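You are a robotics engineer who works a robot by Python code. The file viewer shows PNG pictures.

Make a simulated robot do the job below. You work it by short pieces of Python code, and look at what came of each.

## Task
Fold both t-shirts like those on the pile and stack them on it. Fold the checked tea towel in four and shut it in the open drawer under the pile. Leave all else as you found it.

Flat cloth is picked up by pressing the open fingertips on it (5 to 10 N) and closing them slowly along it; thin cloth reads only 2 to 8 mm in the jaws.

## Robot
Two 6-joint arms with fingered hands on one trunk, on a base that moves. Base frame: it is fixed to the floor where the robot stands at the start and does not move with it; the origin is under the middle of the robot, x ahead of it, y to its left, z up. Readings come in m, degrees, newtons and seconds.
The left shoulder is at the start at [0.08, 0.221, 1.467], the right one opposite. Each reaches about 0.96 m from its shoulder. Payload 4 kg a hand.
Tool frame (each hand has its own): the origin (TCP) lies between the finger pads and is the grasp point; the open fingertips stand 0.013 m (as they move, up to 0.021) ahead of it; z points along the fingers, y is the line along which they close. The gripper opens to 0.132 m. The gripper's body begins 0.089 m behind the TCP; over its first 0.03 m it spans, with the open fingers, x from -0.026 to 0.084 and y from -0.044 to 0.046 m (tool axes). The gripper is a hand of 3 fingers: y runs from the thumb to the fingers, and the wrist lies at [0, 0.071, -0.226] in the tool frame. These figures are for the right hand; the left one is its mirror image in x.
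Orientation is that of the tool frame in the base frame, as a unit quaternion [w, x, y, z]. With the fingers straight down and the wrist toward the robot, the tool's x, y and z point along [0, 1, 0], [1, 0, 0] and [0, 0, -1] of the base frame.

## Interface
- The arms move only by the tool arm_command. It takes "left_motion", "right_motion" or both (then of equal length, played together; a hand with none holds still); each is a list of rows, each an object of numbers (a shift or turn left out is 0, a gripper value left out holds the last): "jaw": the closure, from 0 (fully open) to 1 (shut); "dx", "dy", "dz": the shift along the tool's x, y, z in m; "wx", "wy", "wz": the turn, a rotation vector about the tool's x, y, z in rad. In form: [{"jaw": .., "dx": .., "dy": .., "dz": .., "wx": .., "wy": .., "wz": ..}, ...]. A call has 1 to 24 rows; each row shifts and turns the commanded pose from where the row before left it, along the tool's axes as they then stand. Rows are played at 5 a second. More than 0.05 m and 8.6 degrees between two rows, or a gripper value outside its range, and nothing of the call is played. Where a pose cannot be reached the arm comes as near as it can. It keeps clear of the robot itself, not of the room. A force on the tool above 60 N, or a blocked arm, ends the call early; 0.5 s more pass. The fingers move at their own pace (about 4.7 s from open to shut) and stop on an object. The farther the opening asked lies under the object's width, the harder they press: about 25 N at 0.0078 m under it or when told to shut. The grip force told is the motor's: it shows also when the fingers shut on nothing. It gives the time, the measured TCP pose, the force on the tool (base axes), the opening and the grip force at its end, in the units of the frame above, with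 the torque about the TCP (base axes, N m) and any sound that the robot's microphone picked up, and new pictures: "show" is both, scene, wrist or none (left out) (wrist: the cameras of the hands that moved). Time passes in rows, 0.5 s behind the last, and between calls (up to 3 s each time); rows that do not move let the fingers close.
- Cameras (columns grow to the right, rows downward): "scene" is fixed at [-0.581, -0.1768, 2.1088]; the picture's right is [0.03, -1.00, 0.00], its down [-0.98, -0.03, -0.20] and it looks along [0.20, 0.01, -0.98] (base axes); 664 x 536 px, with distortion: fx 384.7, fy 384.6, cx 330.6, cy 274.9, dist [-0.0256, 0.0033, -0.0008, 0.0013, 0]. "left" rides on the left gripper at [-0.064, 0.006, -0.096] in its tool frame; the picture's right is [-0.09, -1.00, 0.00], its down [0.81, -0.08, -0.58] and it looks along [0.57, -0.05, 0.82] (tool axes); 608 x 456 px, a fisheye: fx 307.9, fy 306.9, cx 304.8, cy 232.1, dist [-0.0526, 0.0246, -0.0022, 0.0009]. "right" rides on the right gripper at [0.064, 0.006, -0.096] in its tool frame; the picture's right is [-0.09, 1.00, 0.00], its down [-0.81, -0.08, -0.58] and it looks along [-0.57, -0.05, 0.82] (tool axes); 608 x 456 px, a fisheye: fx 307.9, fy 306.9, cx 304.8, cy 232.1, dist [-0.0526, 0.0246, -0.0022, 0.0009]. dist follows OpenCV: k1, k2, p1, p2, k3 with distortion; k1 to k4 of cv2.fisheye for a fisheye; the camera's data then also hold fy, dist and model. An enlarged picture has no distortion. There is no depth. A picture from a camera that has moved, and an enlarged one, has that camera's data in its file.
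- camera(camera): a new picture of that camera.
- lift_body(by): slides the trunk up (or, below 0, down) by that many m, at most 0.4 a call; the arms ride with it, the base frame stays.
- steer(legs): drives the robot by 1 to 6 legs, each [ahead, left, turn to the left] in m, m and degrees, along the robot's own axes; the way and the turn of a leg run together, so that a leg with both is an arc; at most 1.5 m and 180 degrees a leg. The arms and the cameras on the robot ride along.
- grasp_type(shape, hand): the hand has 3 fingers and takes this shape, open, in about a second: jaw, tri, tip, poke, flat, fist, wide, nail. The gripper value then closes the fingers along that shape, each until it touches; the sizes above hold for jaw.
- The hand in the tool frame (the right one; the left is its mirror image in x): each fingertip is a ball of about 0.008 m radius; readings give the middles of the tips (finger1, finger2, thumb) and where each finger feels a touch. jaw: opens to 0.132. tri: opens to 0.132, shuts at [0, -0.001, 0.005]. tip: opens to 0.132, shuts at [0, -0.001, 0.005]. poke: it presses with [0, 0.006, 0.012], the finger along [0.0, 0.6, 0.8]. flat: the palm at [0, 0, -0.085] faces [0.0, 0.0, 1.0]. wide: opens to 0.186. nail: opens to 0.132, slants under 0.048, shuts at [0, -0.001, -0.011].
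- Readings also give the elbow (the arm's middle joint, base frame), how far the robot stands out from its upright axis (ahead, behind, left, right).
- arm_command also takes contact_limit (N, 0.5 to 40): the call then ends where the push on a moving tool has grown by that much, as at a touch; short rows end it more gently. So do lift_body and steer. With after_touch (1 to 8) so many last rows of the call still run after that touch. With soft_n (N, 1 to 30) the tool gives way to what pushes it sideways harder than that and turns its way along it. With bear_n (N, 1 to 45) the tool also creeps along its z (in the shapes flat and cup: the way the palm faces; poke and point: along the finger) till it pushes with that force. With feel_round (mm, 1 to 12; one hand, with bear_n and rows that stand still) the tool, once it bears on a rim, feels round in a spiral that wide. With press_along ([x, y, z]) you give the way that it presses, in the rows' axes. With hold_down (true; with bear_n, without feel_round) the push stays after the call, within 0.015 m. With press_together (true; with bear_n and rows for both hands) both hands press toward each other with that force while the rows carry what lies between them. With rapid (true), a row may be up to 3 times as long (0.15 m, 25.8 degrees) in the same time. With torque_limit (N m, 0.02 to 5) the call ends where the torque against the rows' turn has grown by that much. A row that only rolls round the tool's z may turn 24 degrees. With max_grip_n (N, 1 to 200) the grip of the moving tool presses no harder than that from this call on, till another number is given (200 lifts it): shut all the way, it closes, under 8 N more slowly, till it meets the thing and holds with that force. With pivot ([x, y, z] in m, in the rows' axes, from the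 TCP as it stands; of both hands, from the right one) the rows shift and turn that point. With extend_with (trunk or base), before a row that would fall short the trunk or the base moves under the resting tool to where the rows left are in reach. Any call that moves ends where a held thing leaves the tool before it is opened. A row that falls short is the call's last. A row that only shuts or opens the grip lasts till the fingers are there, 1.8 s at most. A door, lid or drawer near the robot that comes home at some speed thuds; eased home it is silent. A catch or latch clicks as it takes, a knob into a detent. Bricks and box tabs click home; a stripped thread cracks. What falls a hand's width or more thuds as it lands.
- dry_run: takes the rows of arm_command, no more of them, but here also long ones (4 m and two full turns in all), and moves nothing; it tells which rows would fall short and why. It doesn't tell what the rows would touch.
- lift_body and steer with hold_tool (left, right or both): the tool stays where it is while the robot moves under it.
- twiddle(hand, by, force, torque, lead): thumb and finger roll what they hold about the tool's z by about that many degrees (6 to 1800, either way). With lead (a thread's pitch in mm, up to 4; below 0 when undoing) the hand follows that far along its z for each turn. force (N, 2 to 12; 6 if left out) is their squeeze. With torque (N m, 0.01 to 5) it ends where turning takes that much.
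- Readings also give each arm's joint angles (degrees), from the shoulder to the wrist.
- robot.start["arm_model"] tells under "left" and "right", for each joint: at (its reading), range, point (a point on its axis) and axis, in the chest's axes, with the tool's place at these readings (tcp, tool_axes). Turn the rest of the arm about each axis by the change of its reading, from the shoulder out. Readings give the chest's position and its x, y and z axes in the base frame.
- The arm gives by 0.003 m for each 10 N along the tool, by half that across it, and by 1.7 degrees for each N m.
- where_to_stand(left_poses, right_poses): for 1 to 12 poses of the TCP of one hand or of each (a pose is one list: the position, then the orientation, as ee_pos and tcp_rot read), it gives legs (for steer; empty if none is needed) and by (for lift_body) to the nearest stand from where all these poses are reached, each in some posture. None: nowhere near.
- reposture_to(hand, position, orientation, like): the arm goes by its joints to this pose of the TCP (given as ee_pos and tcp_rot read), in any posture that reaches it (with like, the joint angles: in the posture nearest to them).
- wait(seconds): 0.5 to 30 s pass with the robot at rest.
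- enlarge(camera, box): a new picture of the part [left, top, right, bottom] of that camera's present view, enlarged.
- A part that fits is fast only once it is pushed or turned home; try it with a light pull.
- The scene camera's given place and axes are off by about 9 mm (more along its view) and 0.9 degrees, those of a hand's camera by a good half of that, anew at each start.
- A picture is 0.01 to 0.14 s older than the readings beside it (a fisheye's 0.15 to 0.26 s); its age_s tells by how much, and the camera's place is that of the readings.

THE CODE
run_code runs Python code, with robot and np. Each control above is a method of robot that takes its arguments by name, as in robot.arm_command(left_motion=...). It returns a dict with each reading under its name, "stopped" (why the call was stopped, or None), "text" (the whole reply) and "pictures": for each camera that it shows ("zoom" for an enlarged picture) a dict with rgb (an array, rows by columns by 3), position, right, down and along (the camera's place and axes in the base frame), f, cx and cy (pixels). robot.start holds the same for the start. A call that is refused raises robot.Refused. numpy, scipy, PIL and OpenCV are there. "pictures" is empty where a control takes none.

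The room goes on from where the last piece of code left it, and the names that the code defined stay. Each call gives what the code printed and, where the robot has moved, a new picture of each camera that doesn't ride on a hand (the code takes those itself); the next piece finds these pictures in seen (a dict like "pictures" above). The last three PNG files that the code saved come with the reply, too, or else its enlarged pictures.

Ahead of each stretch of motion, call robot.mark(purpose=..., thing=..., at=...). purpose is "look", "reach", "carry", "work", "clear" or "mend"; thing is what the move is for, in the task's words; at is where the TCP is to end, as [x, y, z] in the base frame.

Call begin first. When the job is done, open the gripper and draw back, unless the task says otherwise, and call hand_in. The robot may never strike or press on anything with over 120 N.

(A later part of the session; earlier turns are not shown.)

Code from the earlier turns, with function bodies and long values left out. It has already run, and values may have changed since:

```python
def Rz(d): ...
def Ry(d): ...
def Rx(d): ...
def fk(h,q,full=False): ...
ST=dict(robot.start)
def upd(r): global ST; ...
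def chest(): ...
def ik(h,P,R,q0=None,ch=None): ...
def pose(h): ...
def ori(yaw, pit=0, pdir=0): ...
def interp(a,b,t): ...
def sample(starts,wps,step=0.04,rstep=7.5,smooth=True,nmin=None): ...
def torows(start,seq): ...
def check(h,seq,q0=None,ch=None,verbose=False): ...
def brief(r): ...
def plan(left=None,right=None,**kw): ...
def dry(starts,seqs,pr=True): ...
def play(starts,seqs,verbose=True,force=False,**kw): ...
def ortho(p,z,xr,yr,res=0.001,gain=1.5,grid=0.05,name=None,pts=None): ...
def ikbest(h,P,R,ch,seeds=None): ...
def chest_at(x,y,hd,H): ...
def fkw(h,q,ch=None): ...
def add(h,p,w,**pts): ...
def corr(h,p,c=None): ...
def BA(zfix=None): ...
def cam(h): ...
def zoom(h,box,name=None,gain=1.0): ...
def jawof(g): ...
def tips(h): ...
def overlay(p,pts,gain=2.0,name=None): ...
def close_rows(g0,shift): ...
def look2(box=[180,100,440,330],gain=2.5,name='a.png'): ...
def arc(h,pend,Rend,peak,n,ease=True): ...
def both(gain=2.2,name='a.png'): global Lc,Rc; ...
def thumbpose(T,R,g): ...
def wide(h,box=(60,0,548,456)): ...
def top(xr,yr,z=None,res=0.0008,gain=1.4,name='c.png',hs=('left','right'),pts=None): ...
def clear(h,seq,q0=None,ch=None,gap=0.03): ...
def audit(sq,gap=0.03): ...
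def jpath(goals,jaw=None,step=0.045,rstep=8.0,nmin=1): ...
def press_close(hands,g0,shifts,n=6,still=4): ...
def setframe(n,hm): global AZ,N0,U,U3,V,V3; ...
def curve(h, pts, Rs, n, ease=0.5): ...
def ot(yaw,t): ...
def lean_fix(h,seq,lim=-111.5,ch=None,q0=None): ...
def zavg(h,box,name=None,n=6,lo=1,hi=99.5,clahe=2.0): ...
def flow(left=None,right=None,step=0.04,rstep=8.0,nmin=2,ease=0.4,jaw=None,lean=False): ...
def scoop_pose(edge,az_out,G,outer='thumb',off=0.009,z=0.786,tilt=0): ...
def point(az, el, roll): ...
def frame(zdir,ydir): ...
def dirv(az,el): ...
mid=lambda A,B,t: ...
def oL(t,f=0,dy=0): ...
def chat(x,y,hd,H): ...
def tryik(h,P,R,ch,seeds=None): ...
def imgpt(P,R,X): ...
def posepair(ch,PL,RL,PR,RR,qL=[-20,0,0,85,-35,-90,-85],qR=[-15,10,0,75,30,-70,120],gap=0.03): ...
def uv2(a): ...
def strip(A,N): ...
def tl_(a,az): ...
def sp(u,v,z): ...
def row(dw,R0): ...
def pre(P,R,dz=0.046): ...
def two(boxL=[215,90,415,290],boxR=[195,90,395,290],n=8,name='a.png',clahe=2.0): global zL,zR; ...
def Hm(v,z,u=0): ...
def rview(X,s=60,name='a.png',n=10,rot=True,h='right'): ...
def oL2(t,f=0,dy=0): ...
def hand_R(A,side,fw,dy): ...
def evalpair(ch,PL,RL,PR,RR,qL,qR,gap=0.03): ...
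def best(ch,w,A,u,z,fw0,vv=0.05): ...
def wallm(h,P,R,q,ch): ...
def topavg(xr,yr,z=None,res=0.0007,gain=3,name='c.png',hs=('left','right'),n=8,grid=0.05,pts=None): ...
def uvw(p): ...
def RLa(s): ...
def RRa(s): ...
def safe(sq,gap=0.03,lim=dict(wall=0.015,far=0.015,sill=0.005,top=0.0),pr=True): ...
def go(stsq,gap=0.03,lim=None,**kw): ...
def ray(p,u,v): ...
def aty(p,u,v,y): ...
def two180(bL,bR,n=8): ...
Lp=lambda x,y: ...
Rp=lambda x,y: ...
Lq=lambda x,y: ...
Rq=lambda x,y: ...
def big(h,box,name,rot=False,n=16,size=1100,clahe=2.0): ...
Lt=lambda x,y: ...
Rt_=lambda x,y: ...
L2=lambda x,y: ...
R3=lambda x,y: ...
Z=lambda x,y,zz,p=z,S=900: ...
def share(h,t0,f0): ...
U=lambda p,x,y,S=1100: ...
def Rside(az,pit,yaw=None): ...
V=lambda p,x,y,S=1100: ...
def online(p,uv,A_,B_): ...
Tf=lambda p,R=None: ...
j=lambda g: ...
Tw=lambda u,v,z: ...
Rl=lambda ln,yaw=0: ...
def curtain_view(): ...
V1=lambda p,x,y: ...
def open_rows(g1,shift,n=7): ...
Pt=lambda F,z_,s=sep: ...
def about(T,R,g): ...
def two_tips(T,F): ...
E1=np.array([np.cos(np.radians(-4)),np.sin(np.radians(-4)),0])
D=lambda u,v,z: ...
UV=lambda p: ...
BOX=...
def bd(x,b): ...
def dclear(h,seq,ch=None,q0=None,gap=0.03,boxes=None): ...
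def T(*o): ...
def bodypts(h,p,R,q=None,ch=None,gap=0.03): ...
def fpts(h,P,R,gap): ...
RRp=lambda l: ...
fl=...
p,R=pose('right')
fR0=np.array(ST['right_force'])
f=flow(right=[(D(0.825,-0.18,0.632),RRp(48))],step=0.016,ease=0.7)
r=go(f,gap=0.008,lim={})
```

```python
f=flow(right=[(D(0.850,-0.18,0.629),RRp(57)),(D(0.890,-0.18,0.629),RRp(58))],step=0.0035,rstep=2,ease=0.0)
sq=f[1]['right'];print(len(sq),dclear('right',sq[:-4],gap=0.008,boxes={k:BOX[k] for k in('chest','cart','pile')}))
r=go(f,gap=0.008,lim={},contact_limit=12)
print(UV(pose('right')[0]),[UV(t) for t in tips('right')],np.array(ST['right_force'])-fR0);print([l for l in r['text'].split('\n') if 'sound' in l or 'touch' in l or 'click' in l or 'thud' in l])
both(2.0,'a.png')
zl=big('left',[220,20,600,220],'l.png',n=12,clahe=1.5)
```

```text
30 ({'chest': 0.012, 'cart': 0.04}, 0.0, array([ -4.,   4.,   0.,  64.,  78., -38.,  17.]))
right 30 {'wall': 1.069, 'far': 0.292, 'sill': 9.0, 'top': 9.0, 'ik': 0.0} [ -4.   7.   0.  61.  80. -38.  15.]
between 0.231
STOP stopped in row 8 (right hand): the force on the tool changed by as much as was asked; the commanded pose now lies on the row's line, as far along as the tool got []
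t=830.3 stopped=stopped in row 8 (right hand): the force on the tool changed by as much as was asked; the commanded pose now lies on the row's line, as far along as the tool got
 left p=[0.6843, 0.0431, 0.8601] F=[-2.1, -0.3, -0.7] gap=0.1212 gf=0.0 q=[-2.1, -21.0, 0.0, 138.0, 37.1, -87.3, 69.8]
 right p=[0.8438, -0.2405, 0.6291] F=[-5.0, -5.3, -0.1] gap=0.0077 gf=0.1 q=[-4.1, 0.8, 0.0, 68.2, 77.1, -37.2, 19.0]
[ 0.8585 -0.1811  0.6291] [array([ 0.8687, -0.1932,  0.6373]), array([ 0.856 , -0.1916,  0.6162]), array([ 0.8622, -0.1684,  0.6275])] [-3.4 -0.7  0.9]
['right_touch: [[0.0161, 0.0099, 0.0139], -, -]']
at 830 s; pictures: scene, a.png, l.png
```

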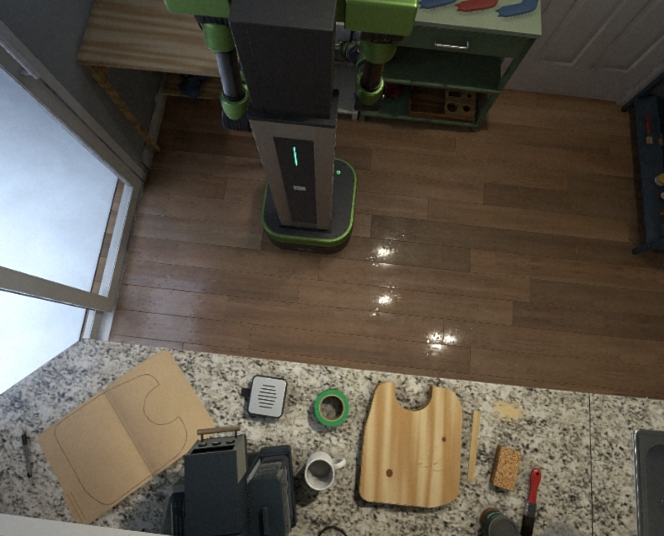

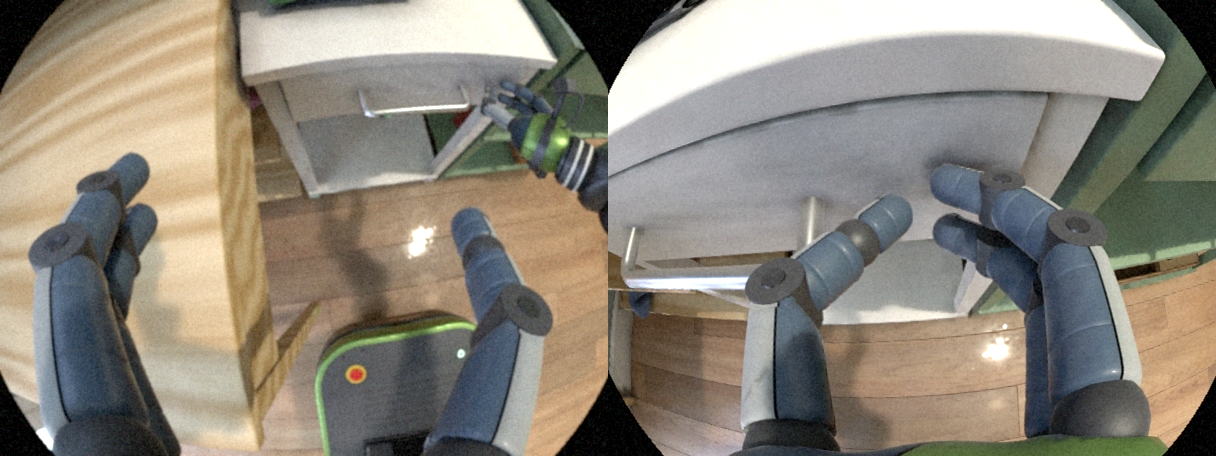

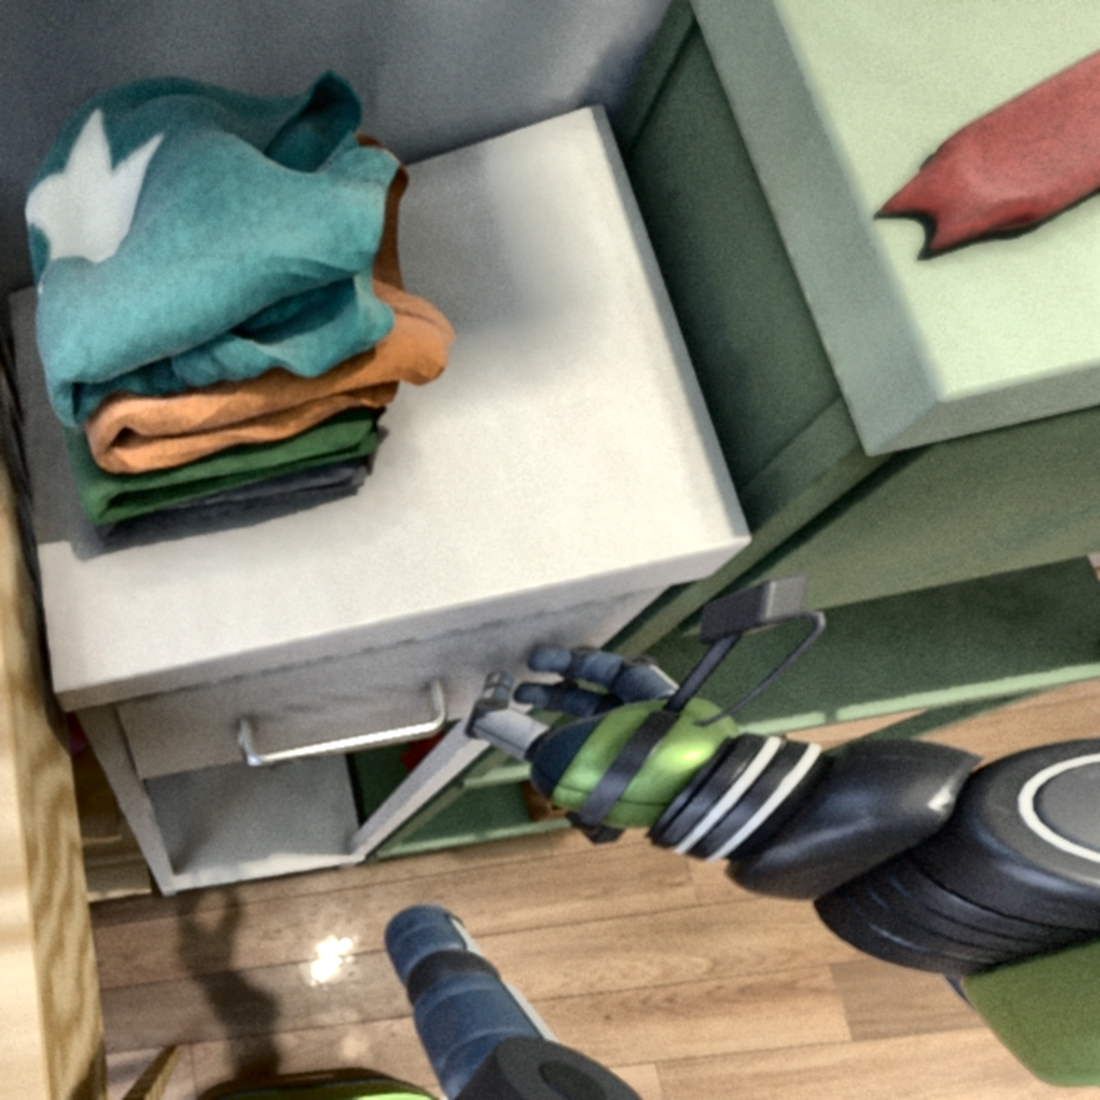

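```python
zr=big('right',[380,30,570,220],'r.png',n=16,clahe=2.5)
zl=big('left',[235,60,345,170],'l.png',n=24,clahe=2.5)
zl2=big('left',[470,40,570,140],'l2.png',n=24,clahe=2.5)
print(r['text'][:200]);print(UV(np.array(zr['position'])))
```

```text
time_s: 830.3
left_ee_pos: [0.6843, 0.0431, 0.8601]
left_tcp_rot: [0.357, 0.163, 0.919, 0.038]
left_force: [-2.1, -0.3, -0.7]
left_ft_torque: [0.0, -0.26, 0.1]
left_finger_gap: 0.1212
left_finger_forc
[ 0.8077 -0.1847  0.7401]
at 830 s; pictures: r.png, l.png, l2.png
```

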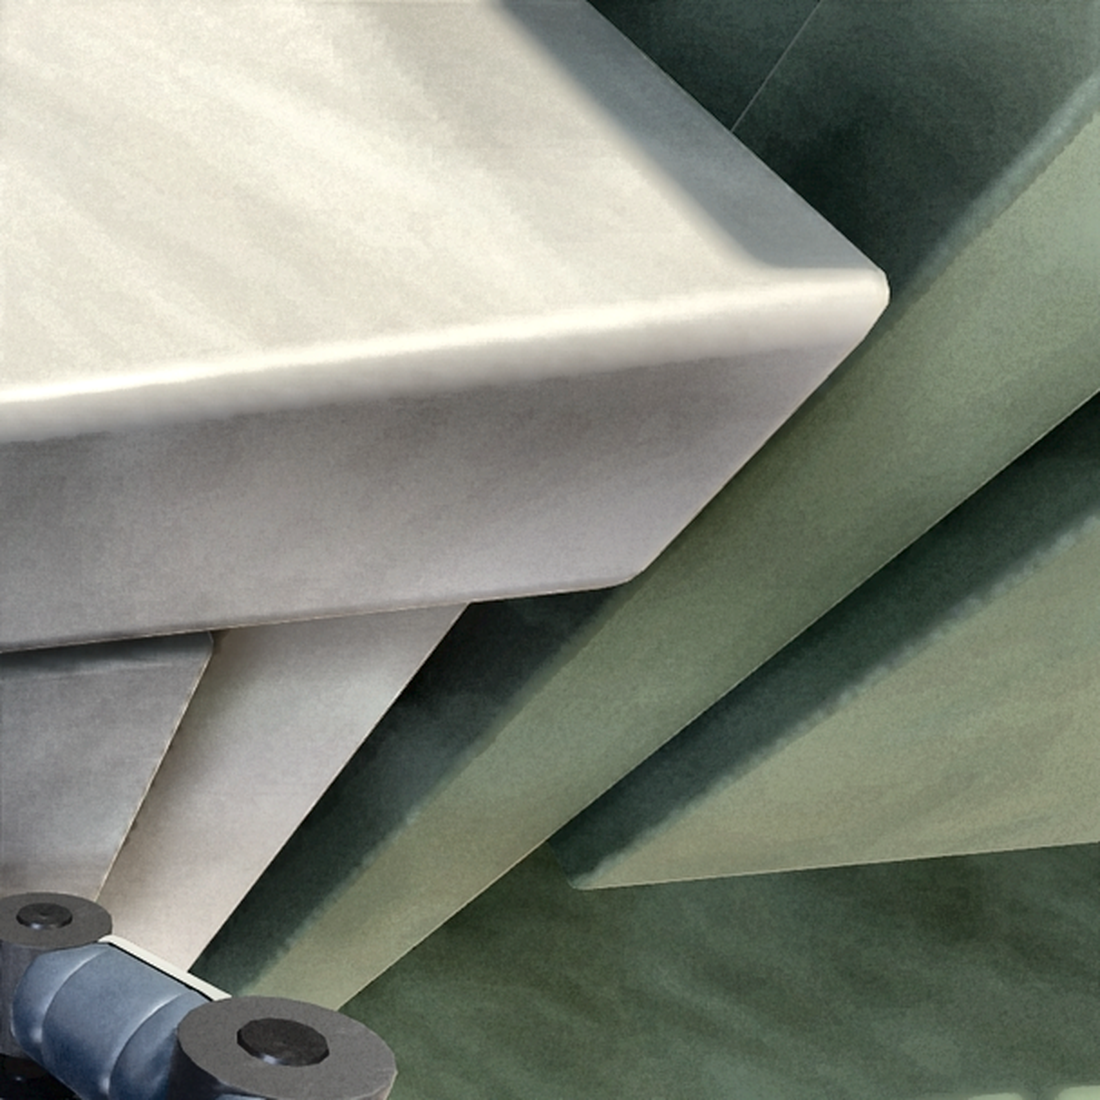

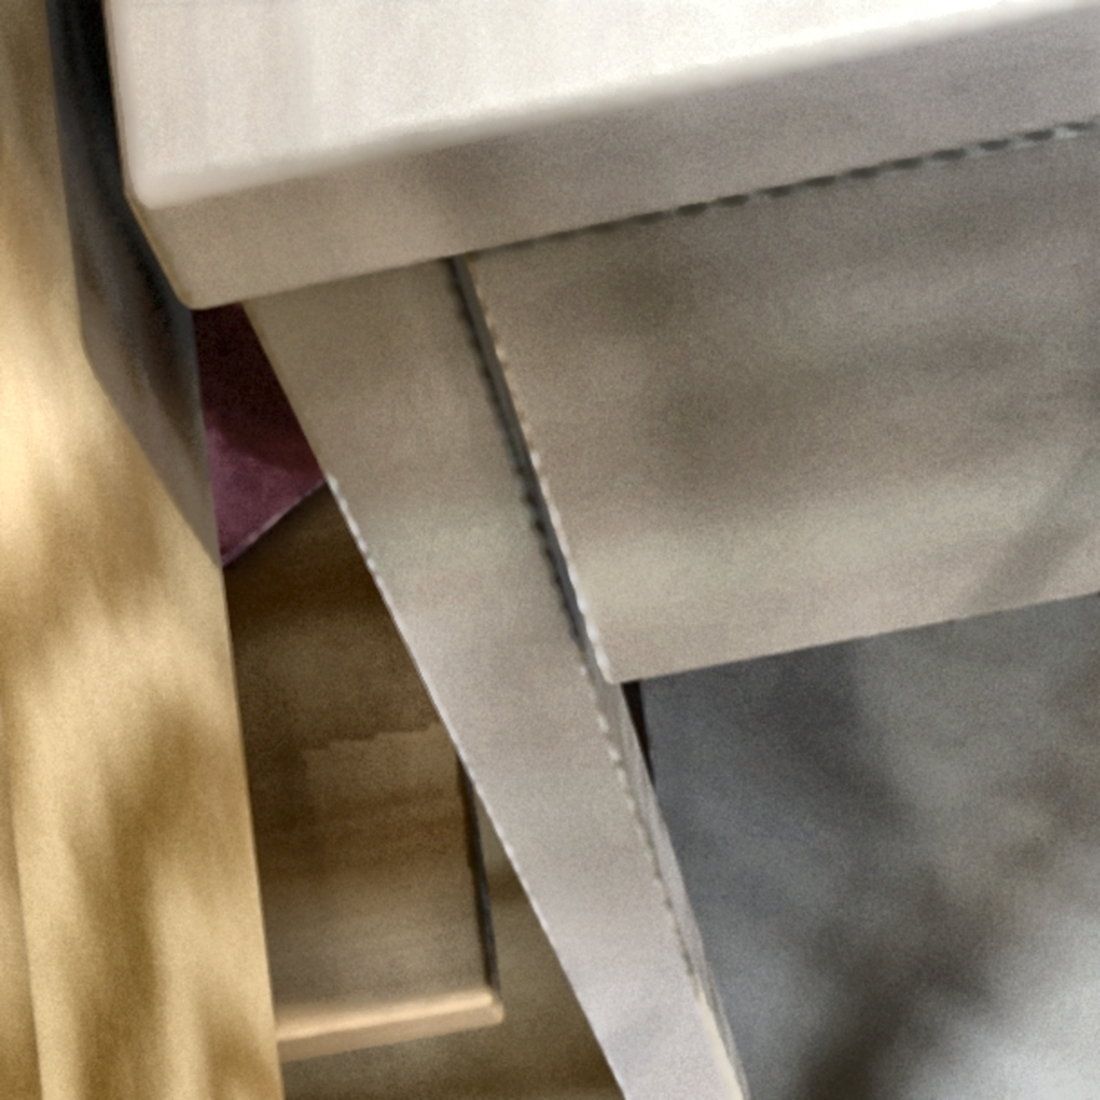

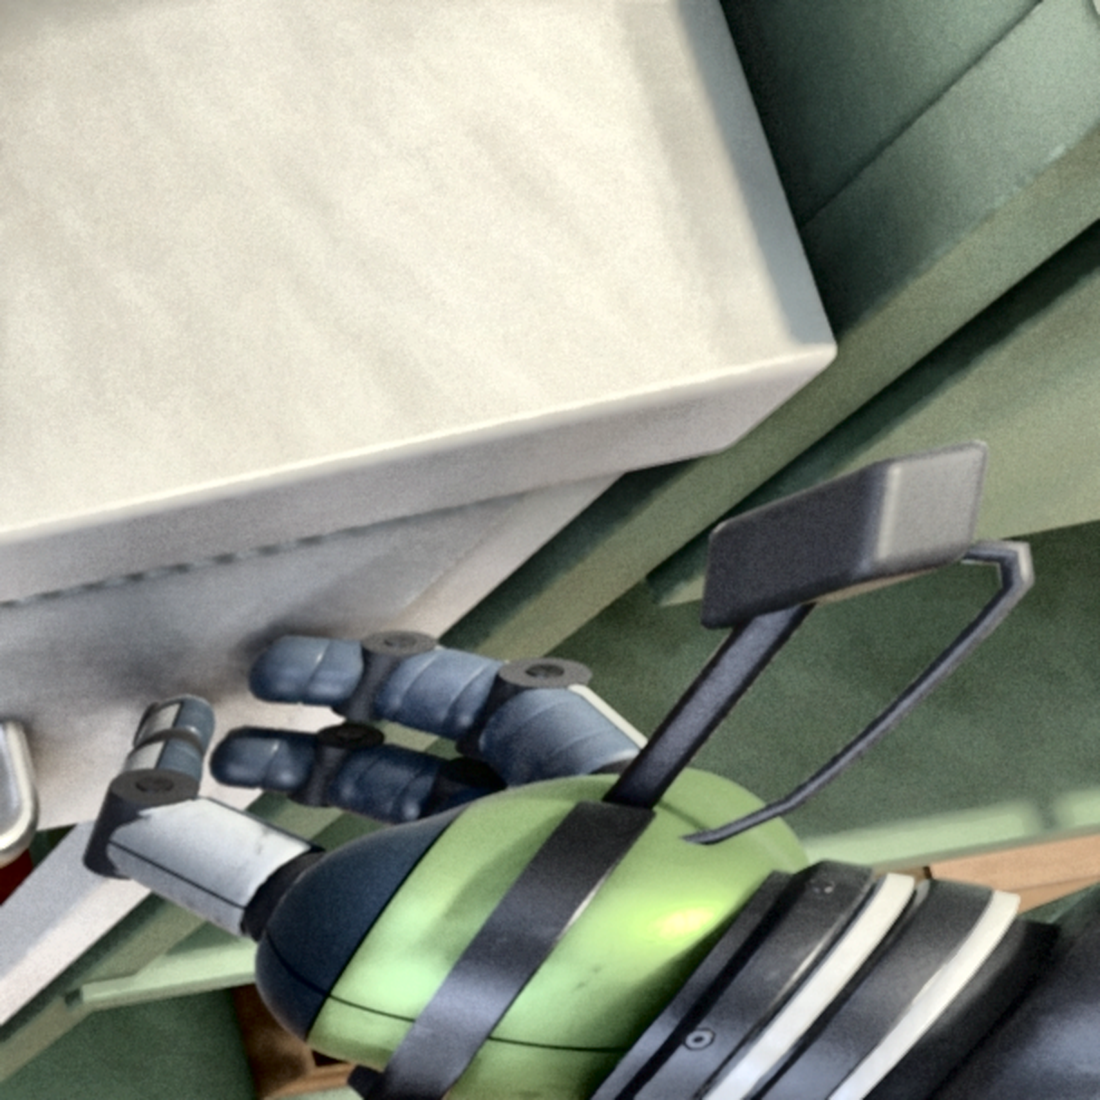

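```python
def vline(obs):
    A=[];b=[]
    for z_,pts in obs:
        o=UV(np.array(z_['position']))
        for pt in pts:
            d=UV(ray(*V(z_,*pt))*100)/100;n=np.array([-d[1],d[0]]);n/=np.linalg.norm(n);A.append(n);b.append(n@o[:2])
    s=np.linalg.lstsq(np.array(A),np.array(b),rcond=None)[0];return s.round(4),(np.array(A)@s-np.array(b)).round(4)
print('leg outer',vline([(zr,[(468,604),(190,972)]),(zl2,[(622,475),(440,640)])]))
print('panel right',vline([(zr,[(213,645),(100,895)]),(zl2,[(525,497),(400,610)])]))
print('top corner',vline([(zr,[(885,310),(640,575)]),(zl2,[(835,360),(735,447)])]))
o=UV(np.array(zl['position']))
for nm,pt,u in[('panel left front',(535,460),0.878),('panel left rear',(515,465),0.895),('leg inner front',(640,830),0.895),('leg outer',(420,670),0.895),('top corner',(165,270),0.876),('panel bottom',(612,683),0.878)]:
    d=UV(ray(*V(zl,*pt))*100)/100;print(nm,(o+d*(u-o[0])/d[0]).round(4))
```

```text
leg outer (array([ 0.8837, -0.259 ]), array([-0.0004,  0.0004, -0.0005,  0.0005]))
panel right (array([ 0.8791, -0.2291]), array([-0.0003,  0.0003,  0.0004, -0.0004]))
top corner (array([ 0.8696, -0.2584]), array([-0.0002,  0.0002, -0.0004,  0.0003]))
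panel left front [0.878  0.1173 0.6263]
panel left rear [0.895  0.1236 0.5991]
leg inner front [0.895  0.1238 0.4557]
leg outer [0.895  0.1534 0.5411]
top corner [0.876  0.1549 0.686 ]
panel bottom [0.878  0.1167 0.5551]
at 830 s; pictures: none, as the robot has not moved
```

```python
def atu(z_,pt,u):
    o=np.array(z_['position']);d=ray(*V(z_,*pt));return UV(o+d*(u-o@E1)/(d@E1))
print(UV(np.array(zl['position'])))
for u in(0.872,0.876,0.880,0.885,0.890,0.895):
    print(u,'top R(rcam)',atu(zr,(760,450),u)[1],'top R(lcam)',atu(zl2,(785,403),u)[1],'top L',atu(zl,(160,255),u)[1],'| panel R(r)',atu(zr,(160,765),u)[1],'R(l)',atu(zl2,(460,556),u)[1],'L',atu(zl,(545,490),u)[1],'| leg R(r)',atu(zr,(330,785),u)[1],'R(l)',atu(zl2,(530,558),u)[1],'L',atu(zl,(420,670),u)[1],'Lin',atu(zl,(520,490),u)[1])
zr7=big('right',[400,70,480,150],'r.png',n=24,clahe=2.5)
zr8=big('right',[0,130,130,300],'r2.png',n=24,clahe=2.5)
```

```text
[0.6613 0.0802 0.9703]
0.872 top R(rcam) -0.2616 top R(lcam) -0.2621 top L 0.1531 | panel R(r) -0.2247 R(l) -0.2191 L 0.1163 | leg R(r) -0.2473 R(l) -0.241 L 0.1462 Lin 0.1198
0.876 top R(rcam) -0.2664 top R(lcam) -0.2686 top L 0.1545 | panel R(r) -0.2272 R(l) -0.2247 L 0.1169 | leg R(r) -0.2512 R(l) -0.2471 L 0.1474 Lin 0.1206
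0.88 top R(rcam) -0.2712 top R(lcam) -0.2751 top L 0.1558 | panel R(r) -0.2297 R(l) -0.2304 L 0.1176 | leg R(r) -0.2551 R(l) -0.2532 L 0.1487 Lin 0.1213
0.885 top R(rcam) -0.2772 top R(lcam) -0.2832 top L 0.1576 | panel R(r) -0.2328 R(l) -0.2375 L 0.1185 | leg R(r) -0.2599 R(l) -0.2608 L 0.1502 Lin 0.1223
0.89 top R(rcam) -0.2832 top R(lcam) -0.2913 top L 0.1593 | panel R(r) -0.2359 R(l) -0.2446 L 0.1193 | leg R(r) -0.2648 R(l) -0.2684 L 0.1518 Lin 0.1232
0.895 top R(rcam) -0.2891 top R(lcam) -0.2994 top L 0.161 | panel R(r) -0.2391 R(l) -0.2517 L 0.1202 | leg R(r) -0.2697 R(l) -0.276 L 0.1534 Lin 0.1242
at 830 s; pictures: r.png, r2.png
```

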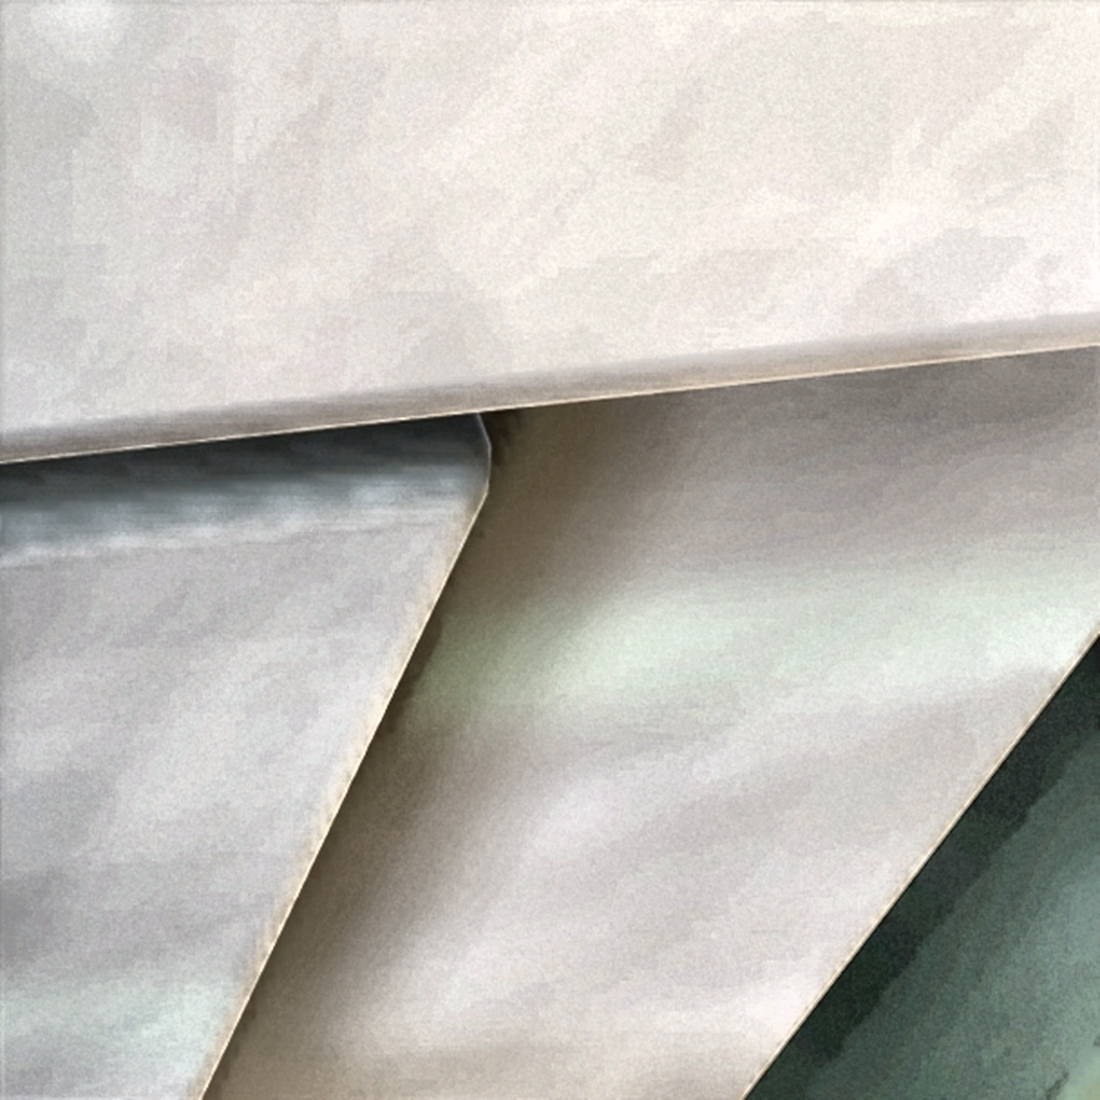

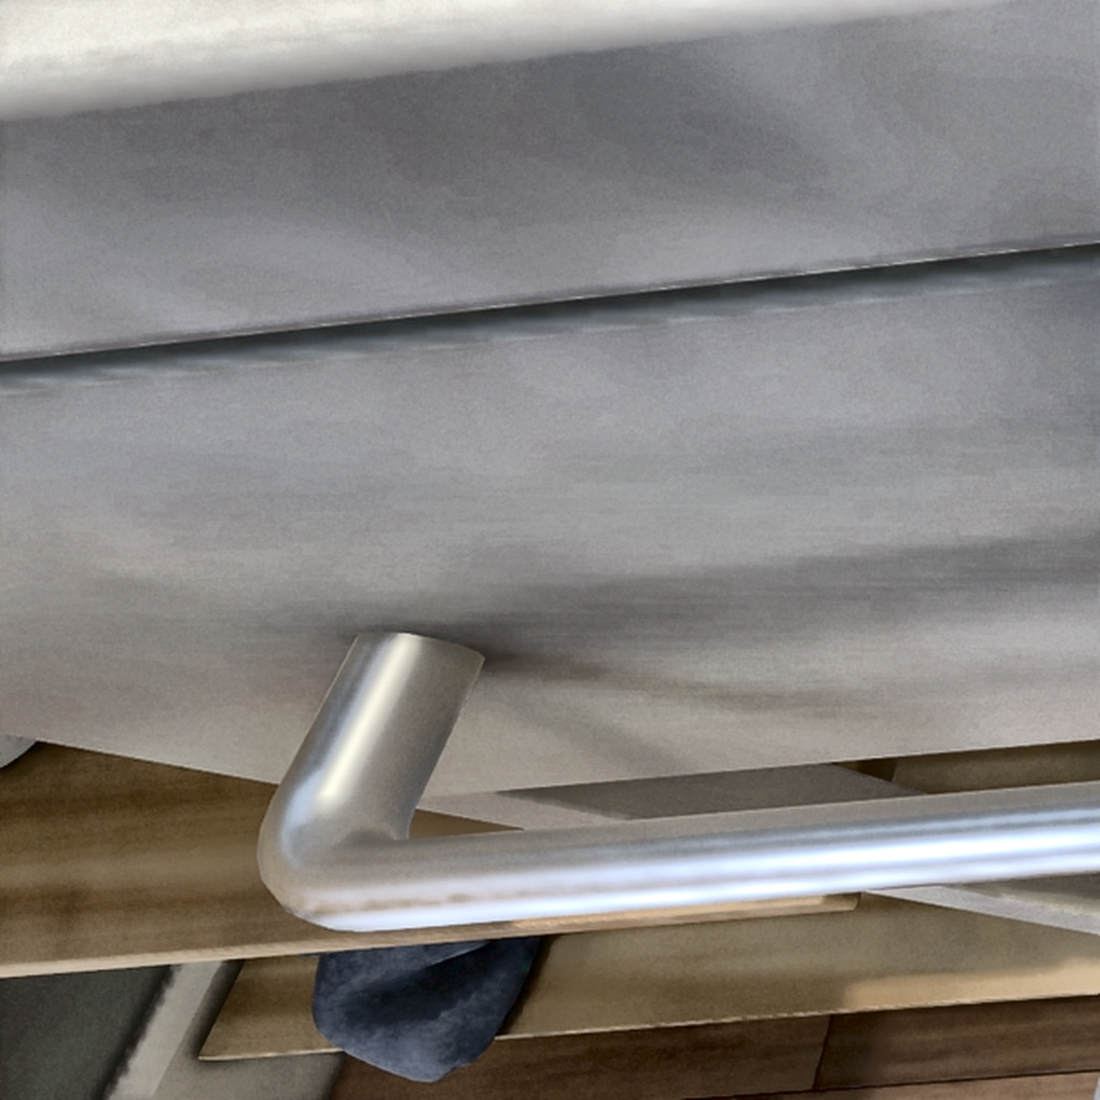

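```python
p,R=pose('right')
r=upd(robot.arm_command(right_motion=[row(0.0018*E1,R)]*11,contact_limit=28));brief(r)
print(UV(pose('right')[0]),[UV(t) for t in tips('right')],np.array(ST['right_force'])-fR0);print([l for l in r['text'].split('\n') if 'sound' in l or 'touch' in l or 'click' in l or 'thud' in l])
zr9=big('right',[400,70,480,150],'r.png',n=12,clahe=2.5)
```

```text
t=832.9 stopped=stopped in row 11 (right hand): the force on the tool changed by as much as was asked; the commanded pose now lies on the row's line, as far along as the tool got
 left p=[0.6843, 0.0437, 0.8603] F=[-2.0, 0.2, -0.3] gap=0.1212 gf=0.0 q=[-2.1, -21.0, 0.0, 138.0, 37.1, -87.3, 69.8]
 right p=[0.8426, -0.2403, 0.6262] F=[-12.8, -4.7, 1.6] gap=0.0056 gf=0.1 q=[-4.5, 0.8, 0.0, 67.6, 77.8, -36.1, 18.2]
[ 0.8573 -0.1809  0.6262] [array([ 0.8695, -0.1927,  0.6321]), array([ 0.8547, -0.1915,  0.6133]), array([ 0.8611, -0.1683,  0.6246])] [-11.2  -0.1   2.6]
['right_touch: [[0.0164, 0.01, 0.0156], -, -]']
at 833 s; pictures: scene, r.png
```

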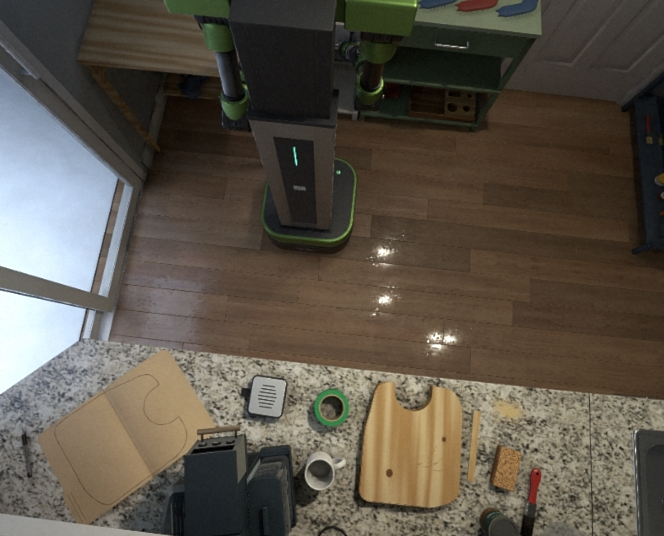

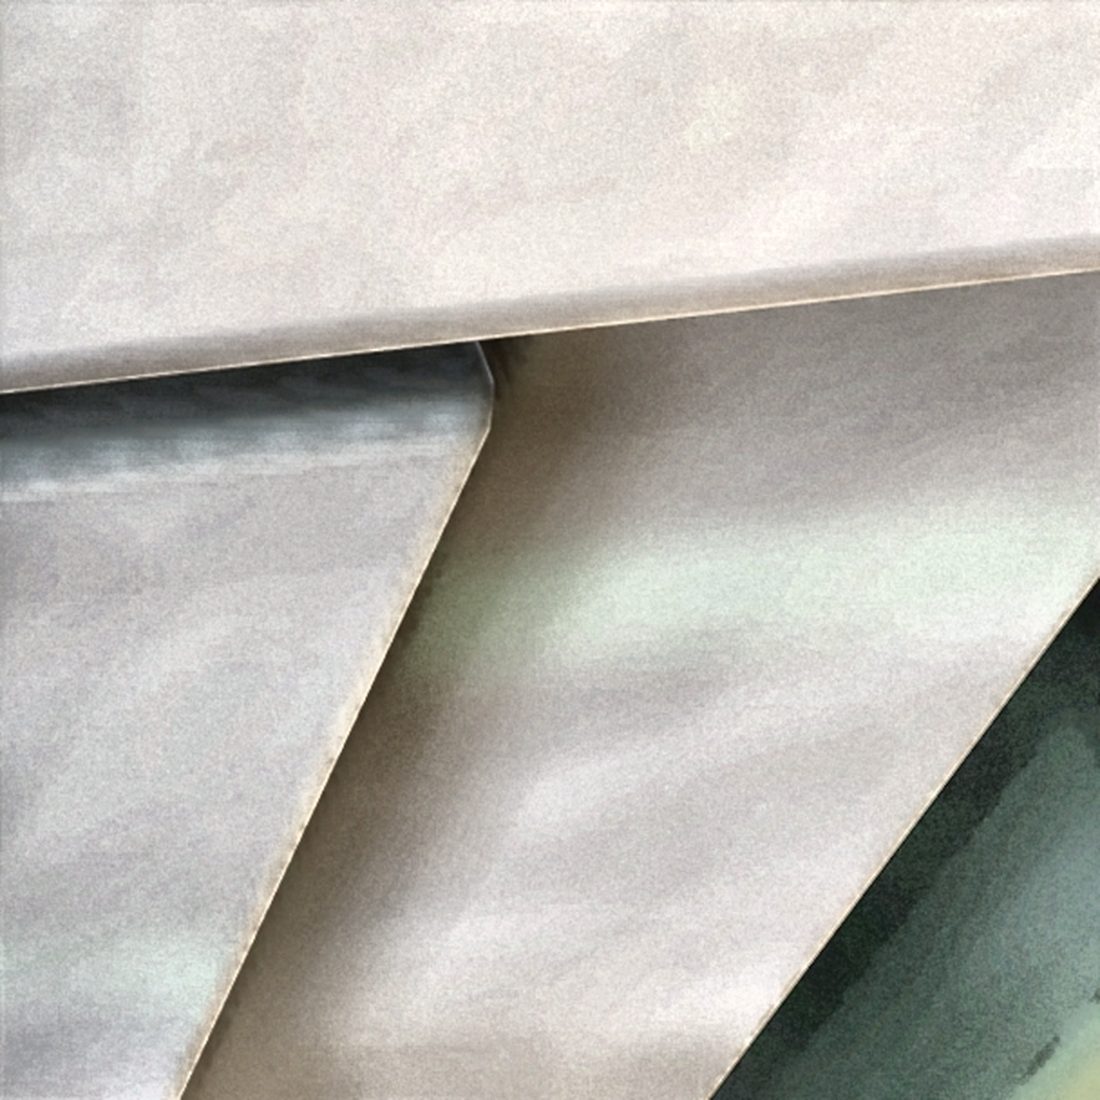

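```python
f=flow(right=[(D(0.81,-0.18,0.64),RRp(56)),(D(0.745,-0.18,0.73),RRp(54)),(D(0.72,-0.18,0.85),RRp(52))],step=0.03,ease=0.6)
sq=f[1]['right']
for i,x in enumerate(sq):
    if i>=3: x[2]=float(jawof(0.12))
print(len(sq),dclear('right',sq[3:],gap=0.1,boxes={k:BOX[k] for k in('chest','cart','pile')}))
robot.mark(purpose='clear',thing='drawer',at=D(0.72,-0.18,0.85).round(3).tolist())
r=go(f,gap=0.1,lim={})
r=upd(robot.wait(seconds=1.5));brief(r)
both(2.0,'a.png')
zl=big('left',[215,0,415,60],'l.png',n=16,clahe=1.5)
zr=big('right',[100,0,330,130],'r.png',n=16,clahe=1.5)
```

```text
14 ({'chest': 0.059, 'cart': 0.023}, 0.0, array([ -6., -23.,   0., 130.,  42., -60.,  71.]))
right 14 {'wall': 1.044, 'far': 0.335, 'sill': 0.518, 'top': 9.0, 'ik': 0.0} [ -6. -23.   0. 130.  42. -60.  71.]
between 0.121
t=836.3 stopped=None
 left p=[0.6842, 0.0429, 0.8601] F=[-2.3, -0.2, -0.3] gap=0.1212 gf=0.1 q=[-2.1, -21.0, 0.0, 138.0, 37.1, -87.3, 69.8]
 right p=[0.7114, -0.2316, 0.8506] F=[-1.6, -4.5, -1.4] gap=0.1197 gf=0.0 q=[-5.5, -22.3, 0.0, 130.1, 42.0, -61.1, 70.3]
t=837.8 stopped=None
 left p=[0.6842, 0.0429, 0.8602] F=[-2.4, -0.1, -0.4] gap=0.1212 gf=0.1 q=[-2.1, -21.0, 0.0, 138.0, 37.1, -87.3, 69.8]
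 right p=[0.7108, -0.2317, 0.8506] F=[-1.5, -4.6, -1.1] gap=0.1197 gf=0.1 q=[-5.5, -22.4, 0.0, 130.1, 42.0, -61.1, 70.2]
at 838 s; pictures: scene, a.png, l.png, r.png
```

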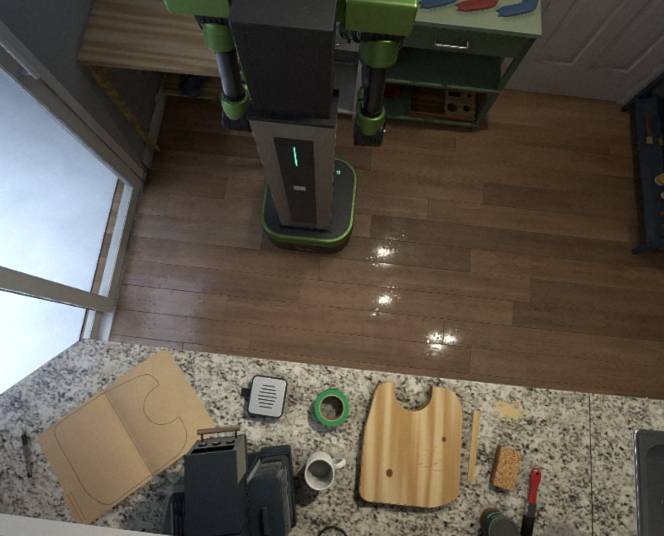

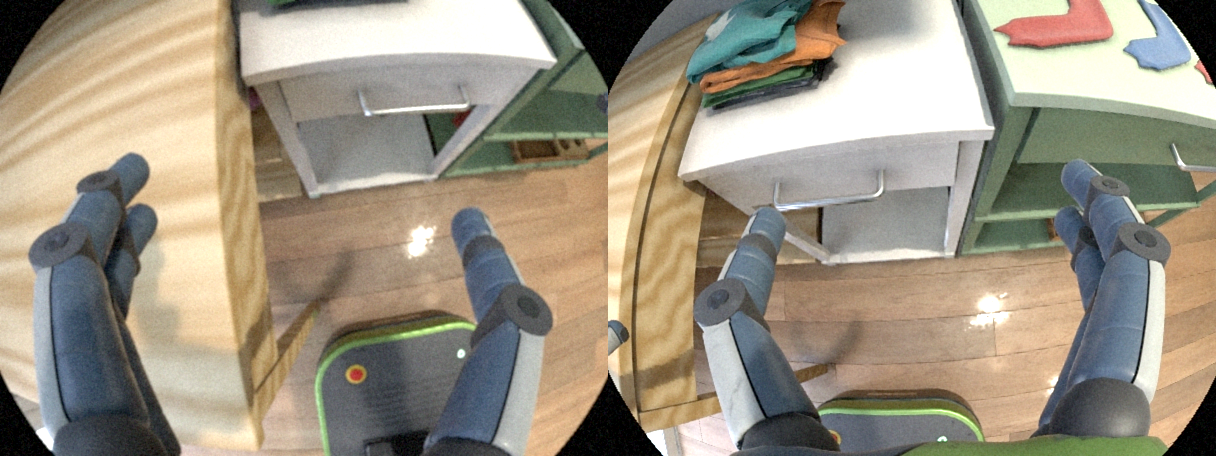

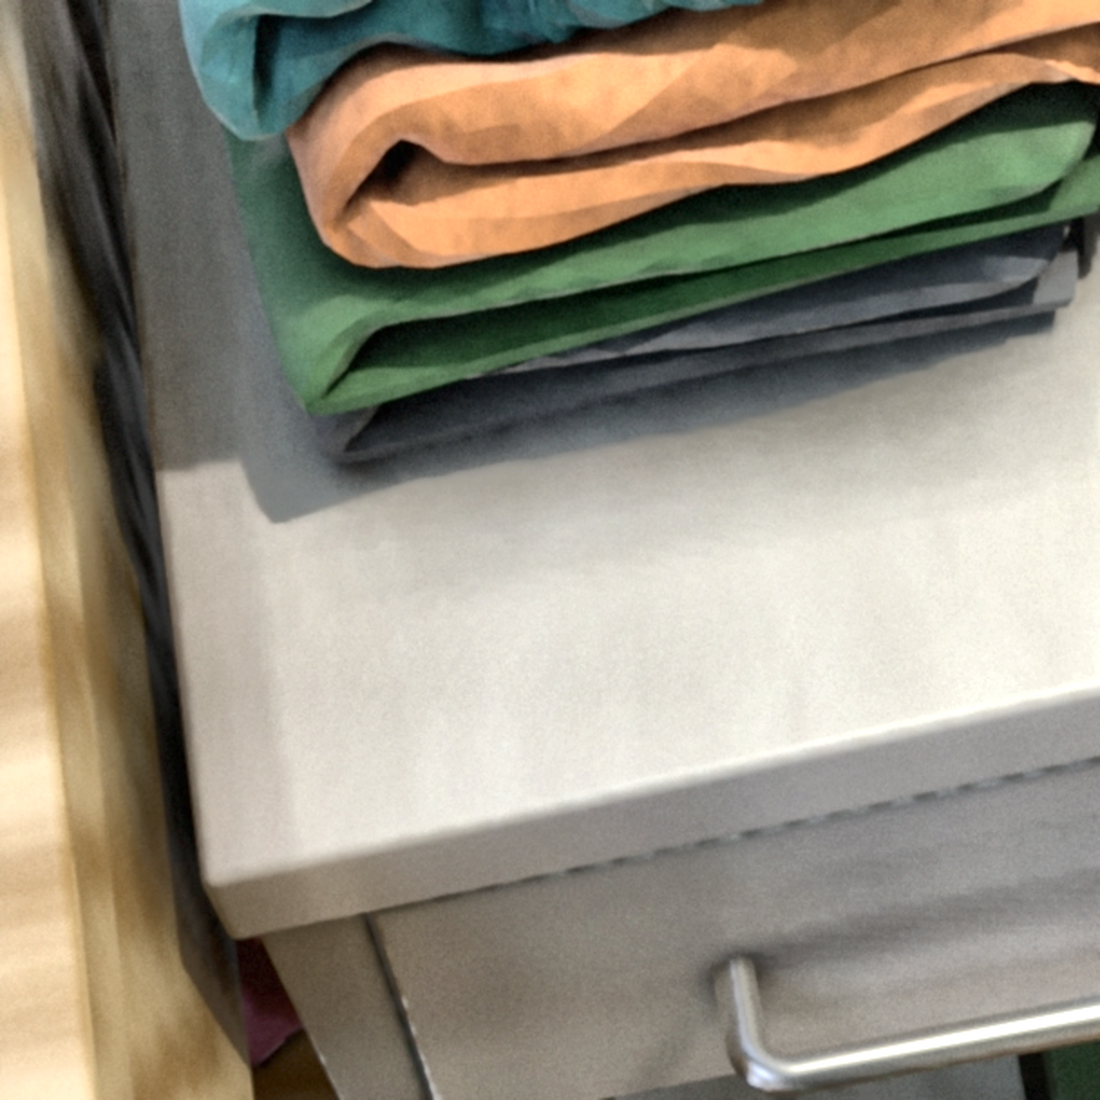

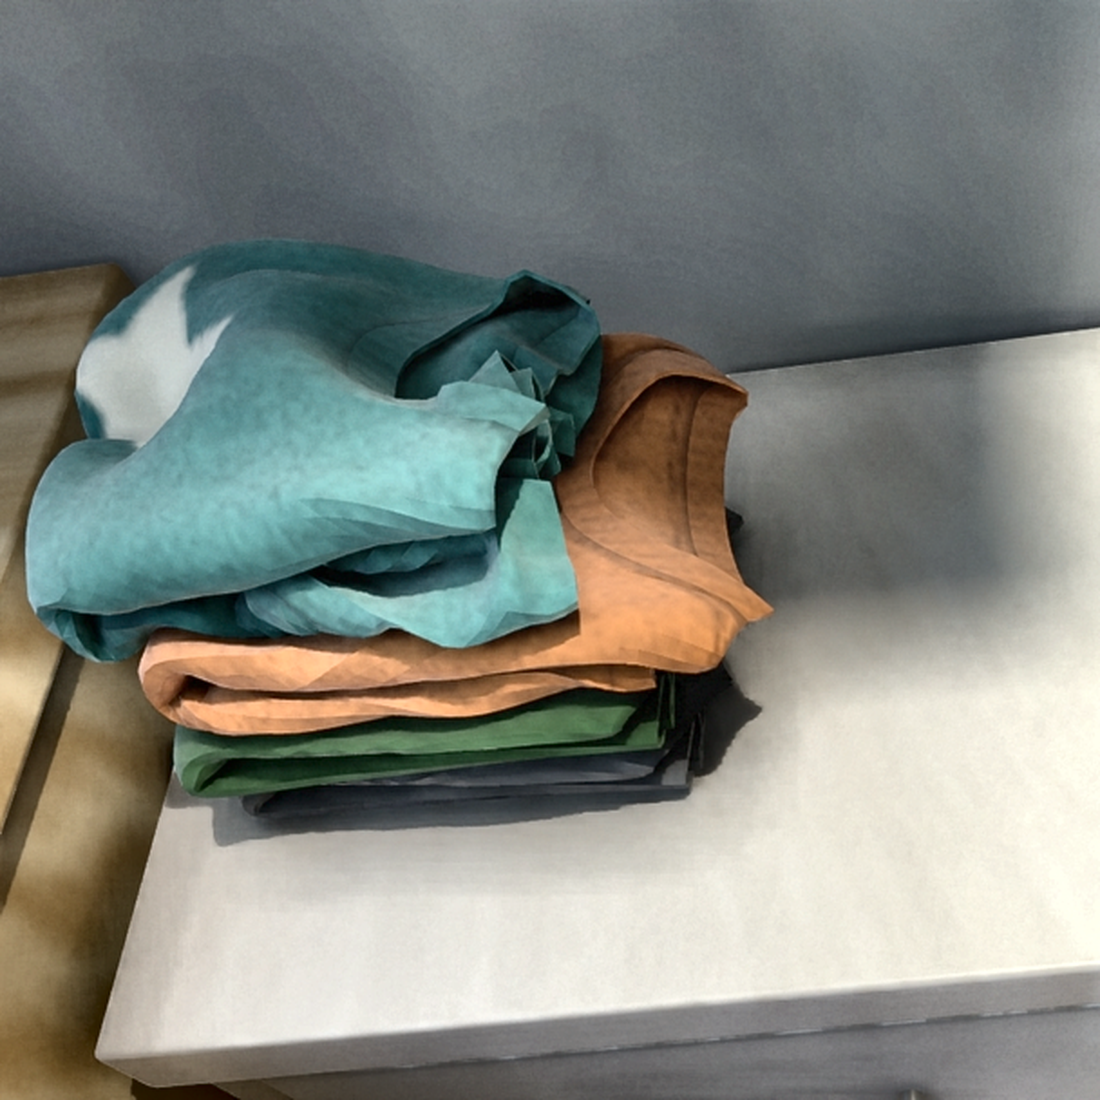

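```python
zl=big('left',[225,0,455,20],'l.png',n=24,clahe=1.5)
zr=big('right',[90,0,290,60],'r.png',n=24,clahe=1.5)
print(UV(np.array(zl['position'])),UV(np.array(zr['position'])))
```

```text
[0.6613 0.0799 0.9703] [ 0.6854 -0.1858  0.9659]
at 838 s; pictures: l.png, r.png
```

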